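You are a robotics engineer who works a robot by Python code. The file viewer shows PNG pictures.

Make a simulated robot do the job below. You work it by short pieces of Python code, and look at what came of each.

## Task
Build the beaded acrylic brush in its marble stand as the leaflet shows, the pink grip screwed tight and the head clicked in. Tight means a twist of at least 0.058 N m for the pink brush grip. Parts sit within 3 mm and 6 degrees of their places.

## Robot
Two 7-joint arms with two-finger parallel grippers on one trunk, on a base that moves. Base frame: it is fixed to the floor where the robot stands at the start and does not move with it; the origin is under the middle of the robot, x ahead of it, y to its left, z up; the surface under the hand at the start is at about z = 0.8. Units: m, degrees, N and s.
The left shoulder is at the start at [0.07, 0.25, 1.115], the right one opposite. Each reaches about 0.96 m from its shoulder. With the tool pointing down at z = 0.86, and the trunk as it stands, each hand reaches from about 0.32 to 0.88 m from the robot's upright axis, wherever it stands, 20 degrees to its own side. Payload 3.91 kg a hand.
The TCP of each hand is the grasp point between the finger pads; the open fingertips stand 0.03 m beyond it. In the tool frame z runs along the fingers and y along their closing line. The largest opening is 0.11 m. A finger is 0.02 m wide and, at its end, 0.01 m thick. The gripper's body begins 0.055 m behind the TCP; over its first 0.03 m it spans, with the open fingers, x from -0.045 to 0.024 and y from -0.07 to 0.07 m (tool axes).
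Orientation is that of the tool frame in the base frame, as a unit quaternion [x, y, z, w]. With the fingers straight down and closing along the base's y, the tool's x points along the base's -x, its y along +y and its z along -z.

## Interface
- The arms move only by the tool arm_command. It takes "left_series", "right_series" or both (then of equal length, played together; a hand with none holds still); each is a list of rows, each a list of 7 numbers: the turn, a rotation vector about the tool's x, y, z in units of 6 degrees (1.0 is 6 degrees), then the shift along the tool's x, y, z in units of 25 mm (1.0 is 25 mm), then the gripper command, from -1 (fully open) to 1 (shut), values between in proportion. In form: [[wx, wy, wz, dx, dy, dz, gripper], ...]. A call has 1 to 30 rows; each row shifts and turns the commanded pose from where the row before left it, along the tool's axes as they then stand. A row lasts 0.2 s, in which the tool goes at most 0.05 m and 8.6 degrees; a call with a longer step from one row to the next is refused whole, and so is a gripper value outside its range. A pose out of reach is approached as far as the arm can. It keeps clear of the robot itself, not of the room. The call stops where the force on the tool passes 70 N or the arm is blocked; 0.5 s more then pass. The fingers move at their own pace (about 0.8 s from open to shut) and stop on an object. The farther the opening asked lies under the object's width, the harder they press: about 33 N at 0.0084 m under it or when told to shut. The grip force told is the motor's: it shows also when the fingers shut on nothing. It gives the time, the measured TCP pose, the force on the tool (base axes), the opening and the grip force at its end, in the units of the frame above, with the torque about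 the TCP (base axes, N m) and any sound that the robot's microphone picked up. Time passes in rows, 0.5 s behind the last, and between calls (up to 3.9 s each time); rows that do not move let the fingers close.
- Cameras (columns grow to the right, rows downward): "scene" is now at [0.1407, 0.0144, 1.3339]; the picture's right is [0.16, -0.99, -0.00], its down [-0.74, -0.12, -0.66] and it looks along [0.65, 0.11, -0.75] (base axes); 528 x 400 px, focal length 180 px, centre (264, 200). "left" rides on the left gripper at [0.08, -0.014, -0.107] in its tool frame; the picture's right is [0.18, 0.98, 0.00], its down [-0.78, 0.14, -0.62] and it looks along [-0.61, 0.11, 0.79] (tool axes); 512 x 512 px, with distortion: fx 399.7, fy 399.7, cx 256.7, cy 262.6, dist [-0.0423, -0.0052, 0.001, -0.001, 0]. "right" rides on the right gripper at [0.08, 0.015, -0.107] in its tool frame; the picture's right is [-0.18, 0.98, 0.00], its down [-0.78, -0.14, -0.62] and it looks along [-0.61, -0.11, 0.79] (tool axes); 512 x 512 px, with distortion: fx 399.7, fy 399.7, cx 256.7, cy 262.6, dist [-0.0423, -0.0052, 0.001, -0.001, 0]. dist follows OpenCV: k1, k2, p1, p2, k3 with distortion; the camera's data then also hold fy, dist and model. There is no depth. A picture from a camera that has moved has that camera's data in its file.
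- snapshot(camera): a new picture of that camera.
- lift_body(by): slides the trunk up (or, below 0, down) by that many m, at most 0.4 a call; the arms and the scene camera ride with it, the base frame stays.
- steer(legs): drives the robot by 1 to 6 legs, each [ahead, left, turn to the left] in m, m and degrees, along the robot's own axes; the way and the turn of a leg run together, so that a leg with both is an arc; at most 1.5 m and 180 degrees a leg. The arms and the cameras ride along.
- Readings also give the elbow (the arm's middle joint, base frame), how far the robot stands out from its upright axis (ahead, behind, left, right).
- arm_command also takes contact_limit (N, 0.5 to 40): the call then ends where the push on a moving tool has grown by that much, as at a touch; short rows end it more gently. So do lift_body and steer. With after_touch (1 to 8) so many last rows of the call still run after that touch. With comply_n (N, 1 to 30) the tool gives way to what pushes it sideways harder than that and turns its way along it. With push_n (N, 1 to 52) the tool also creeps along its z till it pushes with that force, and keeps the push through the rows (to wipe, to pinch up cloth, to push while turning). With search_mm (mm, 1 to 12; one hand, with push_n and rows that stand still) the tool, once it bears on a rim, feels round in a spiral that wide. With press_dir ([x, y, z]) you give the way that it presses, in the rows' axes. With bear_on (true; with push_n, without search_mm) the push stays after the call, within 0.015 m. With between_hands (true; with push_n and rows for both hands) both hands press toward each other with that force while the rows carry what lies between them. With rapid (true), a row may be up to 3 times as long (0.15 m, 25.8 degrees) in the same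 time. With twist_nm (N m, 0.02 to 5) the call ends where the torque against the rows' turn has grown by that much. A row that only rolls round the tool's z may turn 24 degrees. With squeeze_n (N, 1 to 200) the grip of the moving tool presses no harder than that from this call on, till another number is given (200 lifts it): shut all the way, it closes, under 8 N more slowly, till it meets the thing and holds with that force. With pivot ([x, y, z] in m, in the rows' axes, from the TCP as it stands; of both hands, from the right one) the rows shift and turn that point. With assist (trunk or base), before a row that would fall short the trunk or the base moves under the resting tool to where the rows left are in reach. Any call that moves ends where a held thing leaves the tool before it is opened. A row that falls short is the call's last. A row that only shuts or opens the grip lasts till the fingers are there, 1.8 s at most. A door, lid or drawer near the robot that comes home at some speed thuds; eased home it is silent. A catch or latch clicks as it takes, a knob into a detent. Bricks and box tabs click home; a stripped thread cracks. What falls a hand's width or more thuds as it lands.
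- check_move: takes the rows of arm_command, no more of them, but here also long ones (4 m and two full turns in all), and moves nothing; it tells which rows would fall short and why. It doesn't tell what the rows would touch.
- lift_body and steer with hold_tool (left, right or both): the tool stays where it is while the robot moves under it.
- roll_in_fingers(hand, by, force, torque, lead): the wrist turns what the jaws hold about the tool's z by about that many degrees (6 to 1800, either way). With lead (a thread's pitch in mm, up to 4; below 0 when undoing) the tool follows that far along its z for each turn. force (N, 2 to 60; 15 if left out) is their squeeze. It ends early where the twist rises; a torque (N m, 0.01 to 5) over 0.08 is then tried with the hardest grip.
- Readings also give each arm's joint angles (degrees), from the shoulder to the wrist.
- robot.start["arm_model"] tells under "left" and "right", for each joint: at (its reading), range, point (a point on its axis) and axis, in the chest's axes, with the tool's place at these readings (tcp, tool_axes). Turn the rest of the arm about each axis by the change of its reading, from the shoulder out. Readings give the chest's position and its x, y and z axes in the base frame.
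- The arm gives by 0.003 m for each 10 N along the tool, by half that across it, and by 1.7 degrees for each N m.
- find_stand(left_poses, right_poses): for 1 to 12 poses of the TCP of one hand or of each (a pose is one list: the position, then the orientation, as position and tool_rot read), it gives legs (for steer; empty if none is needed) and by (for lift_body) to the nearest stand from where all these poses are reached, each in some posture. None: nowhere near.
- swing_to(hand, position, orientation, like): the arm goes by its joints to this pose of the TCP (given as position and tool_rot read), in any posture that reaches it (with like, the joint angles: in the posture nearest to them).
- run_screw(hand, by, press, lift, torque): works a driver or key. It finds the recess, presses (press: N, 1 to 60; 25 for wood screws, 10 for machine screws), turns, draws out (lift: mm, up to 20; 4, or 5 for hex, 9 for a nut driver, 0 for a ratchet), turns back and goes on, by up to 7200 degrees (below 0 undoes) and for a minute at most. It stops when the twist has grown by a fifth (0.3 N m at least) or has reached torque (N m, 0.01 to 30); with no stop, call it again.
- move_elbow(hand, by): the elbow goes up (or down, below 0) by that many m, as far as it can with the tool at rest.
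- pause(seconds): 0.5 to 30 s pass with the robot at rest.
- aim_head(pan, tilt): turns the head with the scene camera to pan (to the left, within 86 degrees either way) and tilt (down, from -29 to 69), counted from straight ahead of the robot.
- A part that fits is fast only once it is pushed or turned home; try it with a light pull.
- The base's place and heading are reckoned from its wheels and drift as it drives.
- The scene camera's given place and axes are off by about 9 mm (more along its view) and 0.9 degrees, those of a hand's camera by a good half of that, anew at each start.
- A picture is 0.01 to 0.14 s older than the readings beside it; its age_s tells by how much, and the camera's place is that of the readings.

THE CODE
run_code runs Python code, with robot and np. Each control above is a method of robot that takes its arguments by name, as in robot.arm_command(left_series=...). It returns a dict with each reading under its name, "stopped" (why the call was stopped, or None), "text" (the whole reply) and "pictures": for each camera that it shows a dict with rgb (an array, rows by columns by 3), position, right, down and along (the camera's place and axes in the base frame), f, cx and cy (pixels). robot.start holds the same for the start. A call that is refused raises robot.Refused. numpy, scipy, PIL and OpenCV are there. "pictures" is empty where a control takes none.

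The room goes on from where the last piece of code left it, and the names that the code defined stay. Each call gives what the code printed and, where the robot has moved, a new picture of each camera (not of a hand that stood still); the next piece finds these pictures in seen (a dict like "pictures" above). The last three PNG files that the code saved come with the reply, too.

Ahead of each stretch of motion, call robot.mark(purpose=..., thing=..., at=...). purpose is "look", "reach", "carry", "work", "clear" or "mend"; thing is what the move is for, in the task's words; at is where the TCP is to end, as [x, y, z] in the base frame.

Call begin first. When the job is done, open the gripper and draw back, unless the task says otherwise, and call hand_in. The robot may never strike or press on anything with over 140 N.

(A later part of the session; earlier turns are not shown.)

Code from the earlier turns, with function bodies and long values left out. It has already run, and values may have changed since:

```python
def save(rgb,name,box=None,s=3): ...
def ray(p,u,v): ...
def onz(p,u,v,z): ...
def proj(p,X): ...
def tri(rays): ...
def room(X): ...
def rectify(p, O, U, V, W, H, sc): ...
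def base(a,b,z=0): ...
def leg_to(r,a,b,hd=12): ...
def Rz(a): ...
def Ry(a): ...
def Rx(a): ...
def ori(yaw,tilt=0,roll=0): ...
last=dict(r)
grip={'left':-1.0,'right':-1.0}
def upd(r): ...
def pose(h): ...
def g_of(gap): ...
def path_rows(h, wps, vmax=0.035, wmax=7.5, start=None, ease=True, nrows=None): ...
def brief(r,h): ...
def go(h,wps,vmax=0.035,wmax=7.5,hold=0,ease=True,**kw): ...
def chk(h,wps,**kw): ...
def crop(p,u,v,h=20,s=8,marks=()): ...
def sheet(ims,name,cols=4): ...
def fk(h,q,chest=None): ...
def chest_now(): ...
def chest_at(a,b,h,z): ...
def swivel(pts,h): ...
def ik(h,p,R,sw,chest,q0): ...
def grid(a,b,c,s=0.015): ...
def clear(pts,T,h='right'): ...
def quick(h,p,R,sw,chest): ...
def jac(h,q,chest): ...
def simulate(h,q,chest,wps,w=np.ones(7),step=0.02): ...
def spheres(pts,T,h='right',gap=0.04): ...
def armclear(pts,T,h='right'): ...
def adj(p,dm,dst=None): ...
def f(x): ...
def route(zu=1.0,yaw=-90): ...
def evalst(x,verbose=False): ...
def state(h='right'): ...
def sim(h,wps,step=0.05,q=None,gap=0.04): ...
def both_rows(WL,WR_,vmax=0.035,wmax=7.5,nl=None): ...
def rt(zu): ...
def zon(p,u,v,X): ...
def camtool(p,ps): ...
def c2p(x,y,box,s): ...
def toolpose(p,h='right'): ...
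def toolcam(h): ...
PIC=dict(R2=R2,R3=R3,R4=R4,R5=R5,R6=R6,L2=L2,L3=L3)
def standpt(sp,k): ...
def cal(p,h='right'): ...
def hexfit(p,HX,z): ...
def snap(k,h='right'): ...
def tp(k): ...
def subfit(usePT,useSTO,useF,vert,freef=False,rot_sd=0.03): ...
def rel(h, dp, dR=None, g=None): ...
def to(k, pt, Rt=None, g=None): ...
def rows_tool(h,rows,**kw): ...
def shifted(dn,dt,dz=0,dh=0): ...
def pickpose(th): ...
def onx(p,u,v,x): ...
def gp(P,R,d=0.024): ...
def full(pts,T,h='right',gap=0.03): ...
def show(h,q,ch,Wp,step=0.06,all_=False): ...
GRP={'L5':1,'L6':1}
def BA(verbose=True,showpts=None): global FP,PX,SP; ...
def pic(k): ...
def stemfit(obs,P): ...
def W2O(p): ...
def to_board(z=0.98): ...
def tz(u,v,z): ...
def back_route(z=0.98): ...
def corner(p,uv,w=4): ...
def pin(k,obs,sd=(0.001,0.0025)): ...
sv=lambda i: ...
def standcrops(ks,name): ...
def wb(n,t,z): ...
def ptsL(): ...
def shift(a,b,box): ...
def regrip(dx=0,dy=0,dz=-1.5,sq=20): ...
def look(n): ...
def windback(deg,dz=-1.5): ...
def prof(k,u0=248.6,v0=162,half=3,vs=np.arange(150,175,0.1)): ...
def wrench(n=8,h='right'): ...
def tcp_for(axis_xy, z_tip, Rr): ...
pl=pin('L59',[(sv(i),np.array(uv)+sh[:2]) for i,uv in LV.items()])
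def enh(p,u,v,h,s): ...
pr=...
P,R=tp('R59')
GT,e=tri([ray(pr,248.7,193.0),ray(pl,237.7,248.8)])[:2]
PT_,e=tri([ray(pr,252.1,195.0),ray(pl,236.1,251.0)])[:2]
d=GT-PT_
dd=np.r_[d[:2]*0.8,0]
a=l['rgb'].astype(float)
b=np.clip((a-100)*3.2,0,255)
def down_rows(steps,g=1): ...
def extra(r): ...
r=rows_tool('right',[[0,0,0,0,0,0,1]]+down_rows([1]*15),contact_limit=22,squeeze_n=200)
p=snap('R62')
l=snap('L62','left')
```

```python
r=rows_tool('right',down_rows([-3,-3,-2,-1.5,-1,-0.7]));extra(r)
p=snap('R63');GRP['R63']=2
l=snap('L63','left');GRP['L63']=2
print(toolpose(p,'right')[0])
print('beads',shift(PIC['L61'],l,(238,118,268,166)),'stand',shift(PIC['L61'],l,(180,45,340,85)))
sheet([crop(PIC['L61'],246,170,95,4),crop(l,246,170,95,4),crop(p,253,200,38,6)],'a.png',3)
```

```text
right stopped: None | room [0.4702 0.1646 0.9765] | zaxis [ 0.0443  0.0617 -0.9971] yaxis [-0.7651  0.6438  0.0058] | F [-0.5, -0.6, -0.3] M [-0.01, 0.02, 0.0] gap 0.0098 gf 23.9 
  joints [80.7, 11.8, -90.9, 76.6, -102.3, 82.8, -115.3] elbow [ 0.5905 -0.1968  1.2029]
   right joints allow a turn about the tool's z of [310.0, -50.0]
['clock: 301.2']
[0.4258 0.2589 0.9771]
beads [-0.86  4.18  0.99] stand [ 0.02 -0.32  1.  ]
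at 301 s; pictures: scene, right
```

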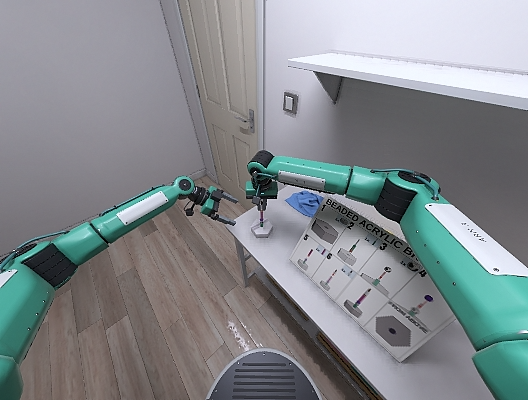

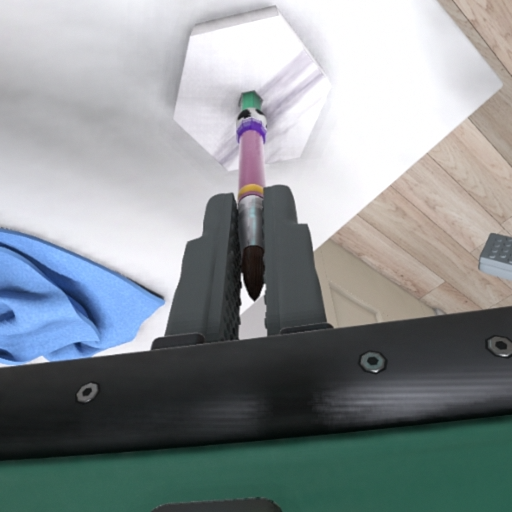

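```python
r=rows_tool('right',down_rows([1,1,1,0.7,0.5,0.5]),contact_limit=2.5);extra(r)
l=snap('L64','left');GRP['L64']=2
sb=shift(PIC['L61'],l,(238,118,268,166));ss=shift(PIC['L61'],l,(180,45,340,85));print('beads',sb,'stand',ss)
p,R=pose('right');pL,RL=pose('left')
Wr=[(p+[0,0,0.065],R,g_of(0.06)),(p+base(-0.08,-0.06,0.11),R,-1)]
show('right',last['right_joint angles'],chest_now(),[(w[0],w[1]) for w in Wr])
if abs(sb[1]-ss[1])<0.8:
    robot.mark(purpose='clear',thing='brush',at=[float(v) for v in Wr[-1][0]])
    r=rows_tool('right',[[0,0,0,0,0,0,g_of(0.04)]])
    p=snap('R65');GRP['R65']=2;l=snap('L65','left');GRP['L65']=2
    sheet([crop(l,246,170,95,4),crop(p,253,210,95,4)],'a.png',2)
```

```text
right stopped: stopped in row 4 (right hand): the force on the tool changed by as much as was asked; the commanded pose now lies on the row's line, as far along as the tool got | room [0.4705 0.1643 0.9737] | zaxis [ 0.0443  0.0617 -0.9971] yaxis [-0.7651  0.6438  0.0058] | F [0.1, 0.0, -0.4] M [0.01, -0.05, -0.01] gap 0.0098 gf 24.4 
  joints [80.5, 11.8, -91.0, 76.4, -102.4, 82.6, -115.4] elbow [ 0.5889 -0.1949  1.2018]
   right joints allow a turn about the tool's z of [310.0, -50.0]
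   stopped in row 4 (right hand) the force on the tool changed by as much as was asked; the commanded pose now lies on the row's line, as far along as the tool got
['clock: 302.5', "stopped in row 4 (right hand): the force on the tool changed by as much as was asked; the commanded pose now lies on the row's line, as far along as the tool got"]
beads [-0.14 -0.03  1.  ] stand [-0.04 -0.08  1.  ]
   [0.47 0.16 1.04] [  84.   12.  -87.   77. -100.   88. -116.] -5 [ 0.59 -0.19  1.23] {'leaf': 88, 'shelf': 105, 'wall': 249, 'brk': 216, 'table': 249}
   [0.39 0.1  1.08] [  86.   14.  -84.   95.  -98.   94. -100.] -6 [ 0.6  -0.2   1.24] {'leaf': 108, 'shelf': 88, 'wall': 240, 'brk': 245, 'table': 303}
right stopped: None | room [0.4706 0.1645 0.9736] | zaxis [ 0.0463  0.0623 -0.997 ] yaxis [-0.764   0.6452  0.0049] | F [0.0, 0.2, 0.7] M [0.02, -0.01, -0.03] gap 0.0398 gf 0.0 
  joints [80.5, 11.7, -91.1, 76.3, -102.4, 82.7, -115.4] elbow [ 0.5903 -0.1953  1.2009]
   left_mean force [-0.2, -0.28, 0.04]
   right_mean force [-0.14, 0.1, 0.32]
   right joints allow a turn about the tool's z of [310.0, -50.0]
at 303 s; pictures: scene, right, a.png
```

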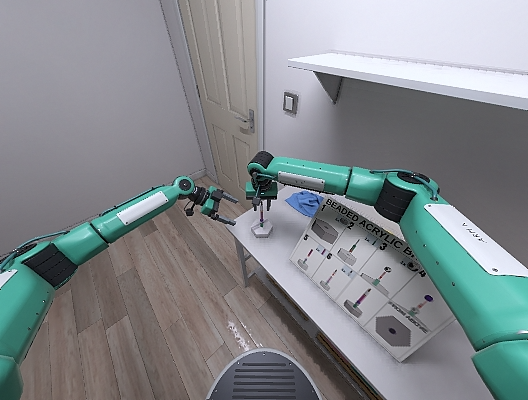

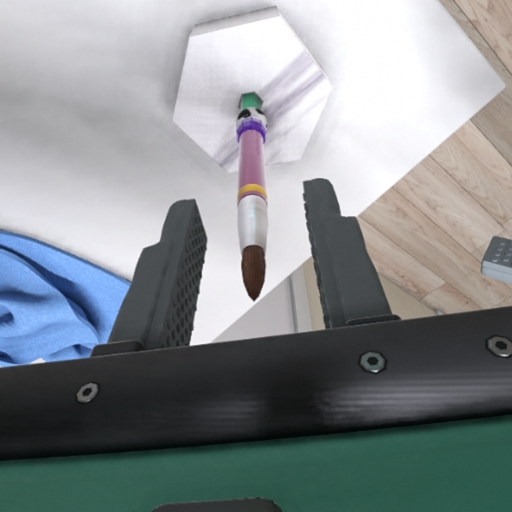

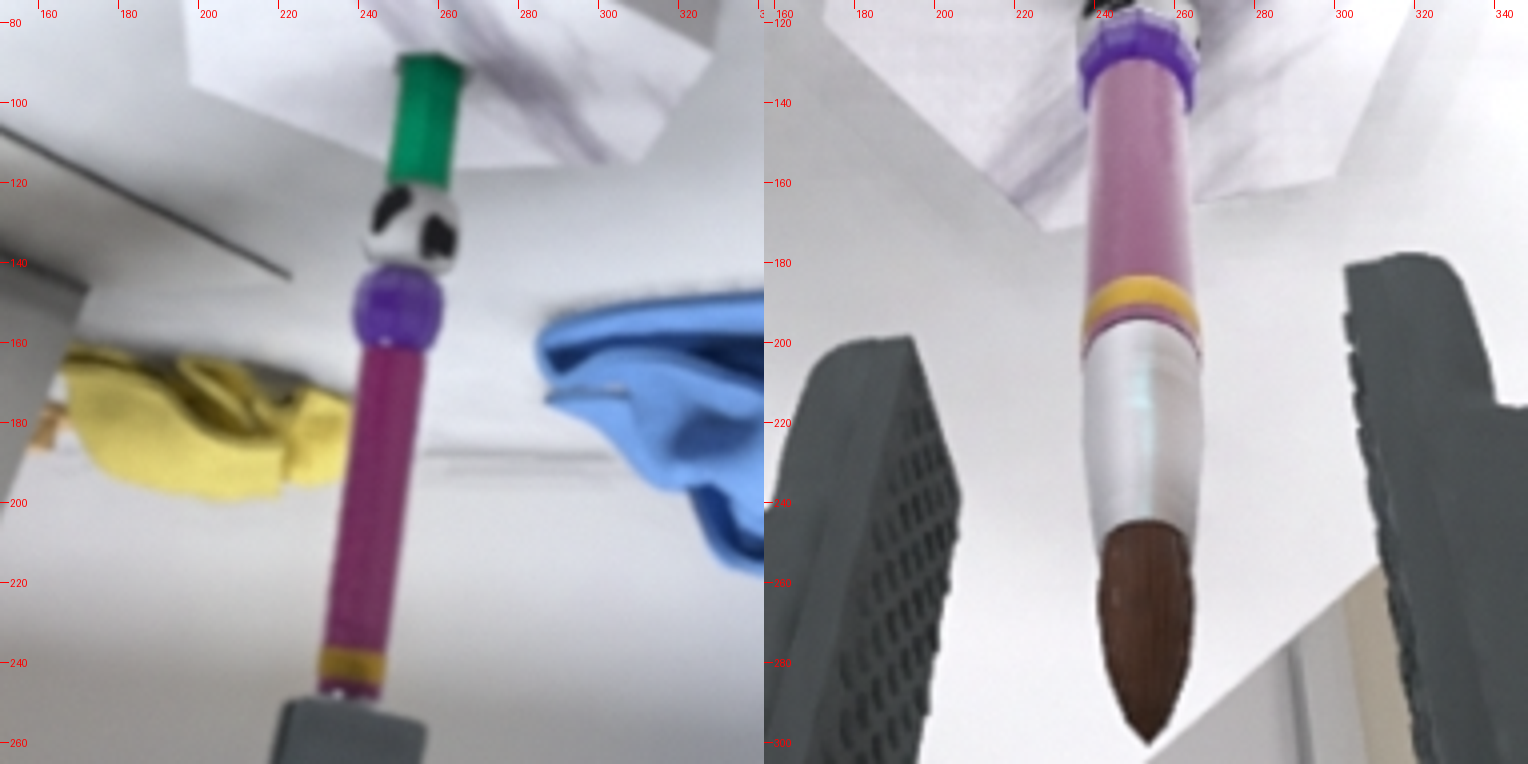

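```python
p,R=pose('right');pL,RL=pose('left')
Wr=[(p+[0,0,0.065],R,g_of(0.07)),(p+base(-0.07,-0.07,0.11),R,-1)]
Wl=[(pL-0.06*RL[:,2],RL,-1)]
a,b=both_rows(Wl,Wr,vmax=0.028,nl=6)
ck=robot.check_move(left_series=a,right_series=b)['text'];print(ck)
if 'every row is in reach' in ck:
    r=upd(robot.arm_command(left_series=a,right_series=b));grip['right']=-1;brief(r,'right');brief(r,'left');extra(r)
    l=snap('L66','left');GRP['L66']=2;p=snap('R66');GRP['R66']=2
    uv=proj(pic('L66'),np.r_[SP[:2],0.90])[0]
    im=crop(l,uv[0],uv[1],115,4).rotate(180)
    sheet([im],'a.png')
    s=robot.snapshot(camera='scene')['pictures']['scene']
    sheet([crop(s,360,270,125,4)],'b.png')
```

```text
every row is in reach
right stopped: None | room [0.3993 0.0942 1.0826] | zaxis [ 0.0449  0.0661 -0.9968] yaxis [-0.7652  0.6437  0.0082] | F [-0.1, 0.0, 0.3] M [-0.01, 0.0, -0.02] gap 0.11 gf 0.1 
  joints [88.0, 16.3, -86.3, 98.2, -96.2, 92.0, -99.4] elbow [ 0.6115 -0.2185  1.2589]
   left joints allow a turn about the tool's z of [110.0, -260.0]
   right joints allow a turn about the tool's z of [280.0, -70.0]
left stopped: None | room [0.335  0.2732 0.9861] | zaxis [ 0.6145 -0.4926 -0.6162] yaxis [ 0.6236  0.7817 -0.003 ] | F [0.9, -0.4, -0.1] M [-0.04, 0.03, 0.02] gap 0.1075 gf 0.1 
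  joints [56.3, 46.2, -62.2, 85.4, 113.2, -62.4, -65.9] elbow [-0.1386  0.2461  1.1143]
   left joints allow a turn about the tool's z of [110.0, -260.0]
   right joints allow a turn about the tool's z of [280.0, -70.0]
['clock: 305.8']
at 306 s; pictures: scene, right, left, a.png, b.png
```

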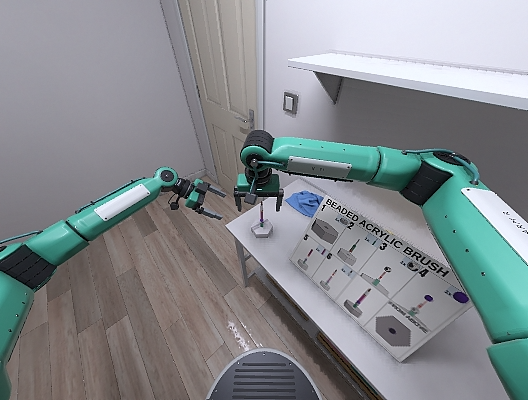

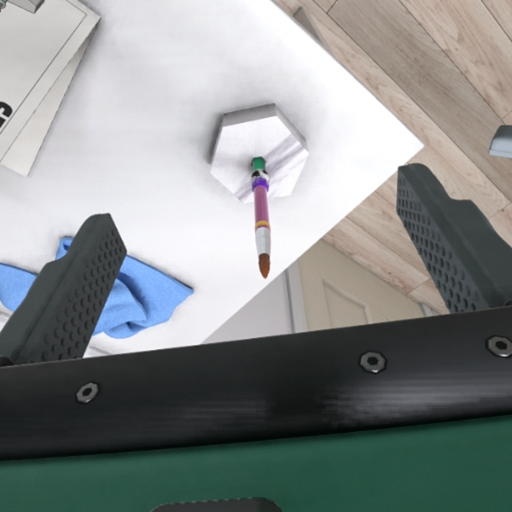

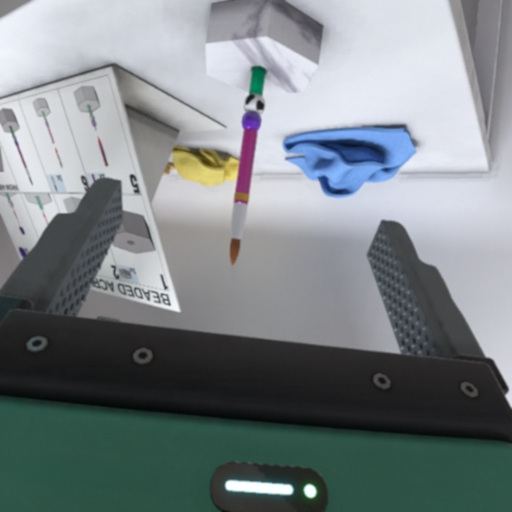

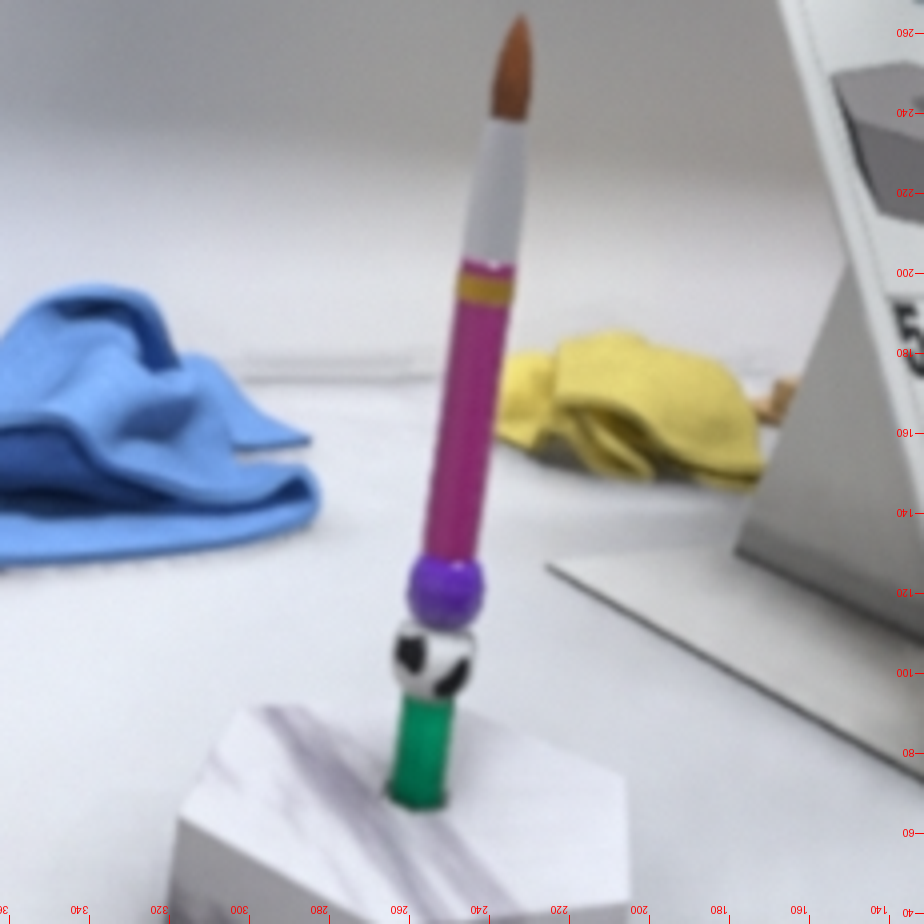

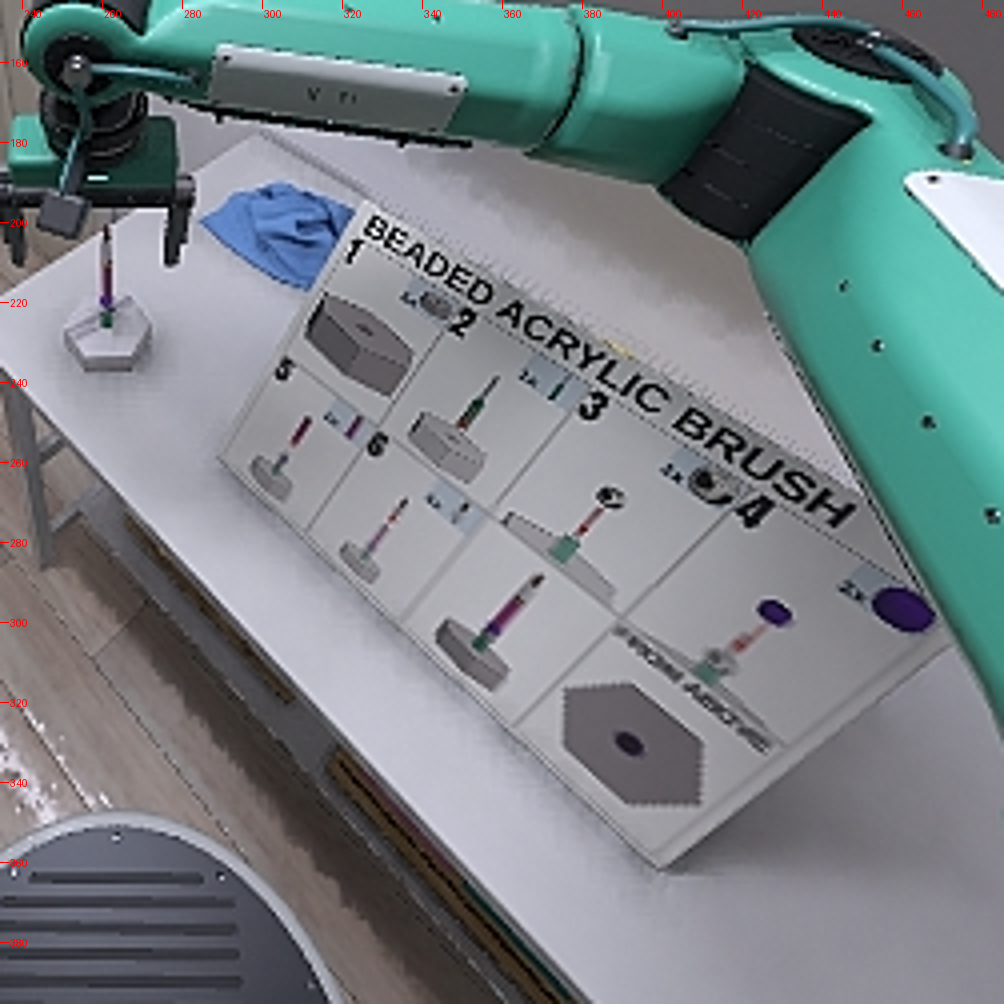

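```python
cl,cr=pic('L66'),pic('R66')
sheet([crop(PIC['L66'],233,258,14,14),crop(PIC['L66'],258,69,14,14),crop(PIC['R66'],265,272,14,14),crop(PIC['R66'],258,163,14,14)],'a.png',4)
T_,e1=tri([ray(cl,232.3,264.5),ray(cr,265.0,278.0)])[:2]
B_,e2=tri([ray(cl,258.0,69.0),ray(cr,258.3,163.0)])[:2]
d=room(T_)-room(B_);print(room(B_),room(T_),e1,e2,'lean deg',np.degrees(np.hypot(d[0],d[1])/d[2]))
```

```text
[0.475  0.158  0.8305] [0.475  0.1592 0.99  ] [np.float64(0.0004910360728806047), np.float64(0.0004910360728807426)] [np.float64(0.00010493555403616062), np.float64(0.00010493555403620289)] lean deg 0.4322900639538207
at 306 s; pictures: a.png
```

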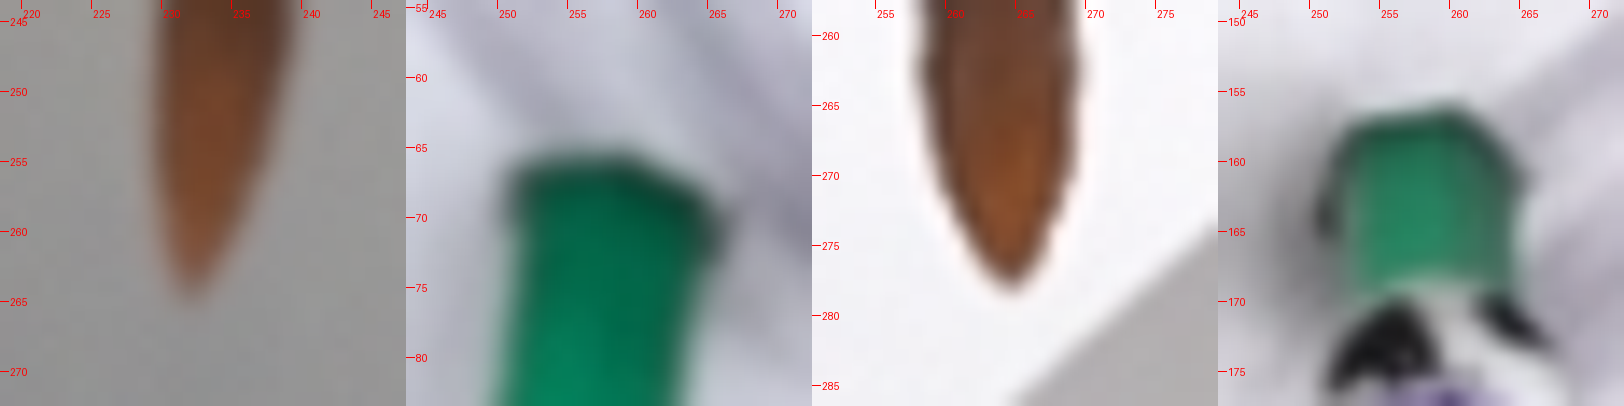

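Request:
hand_in()

```text
Handed in.
```

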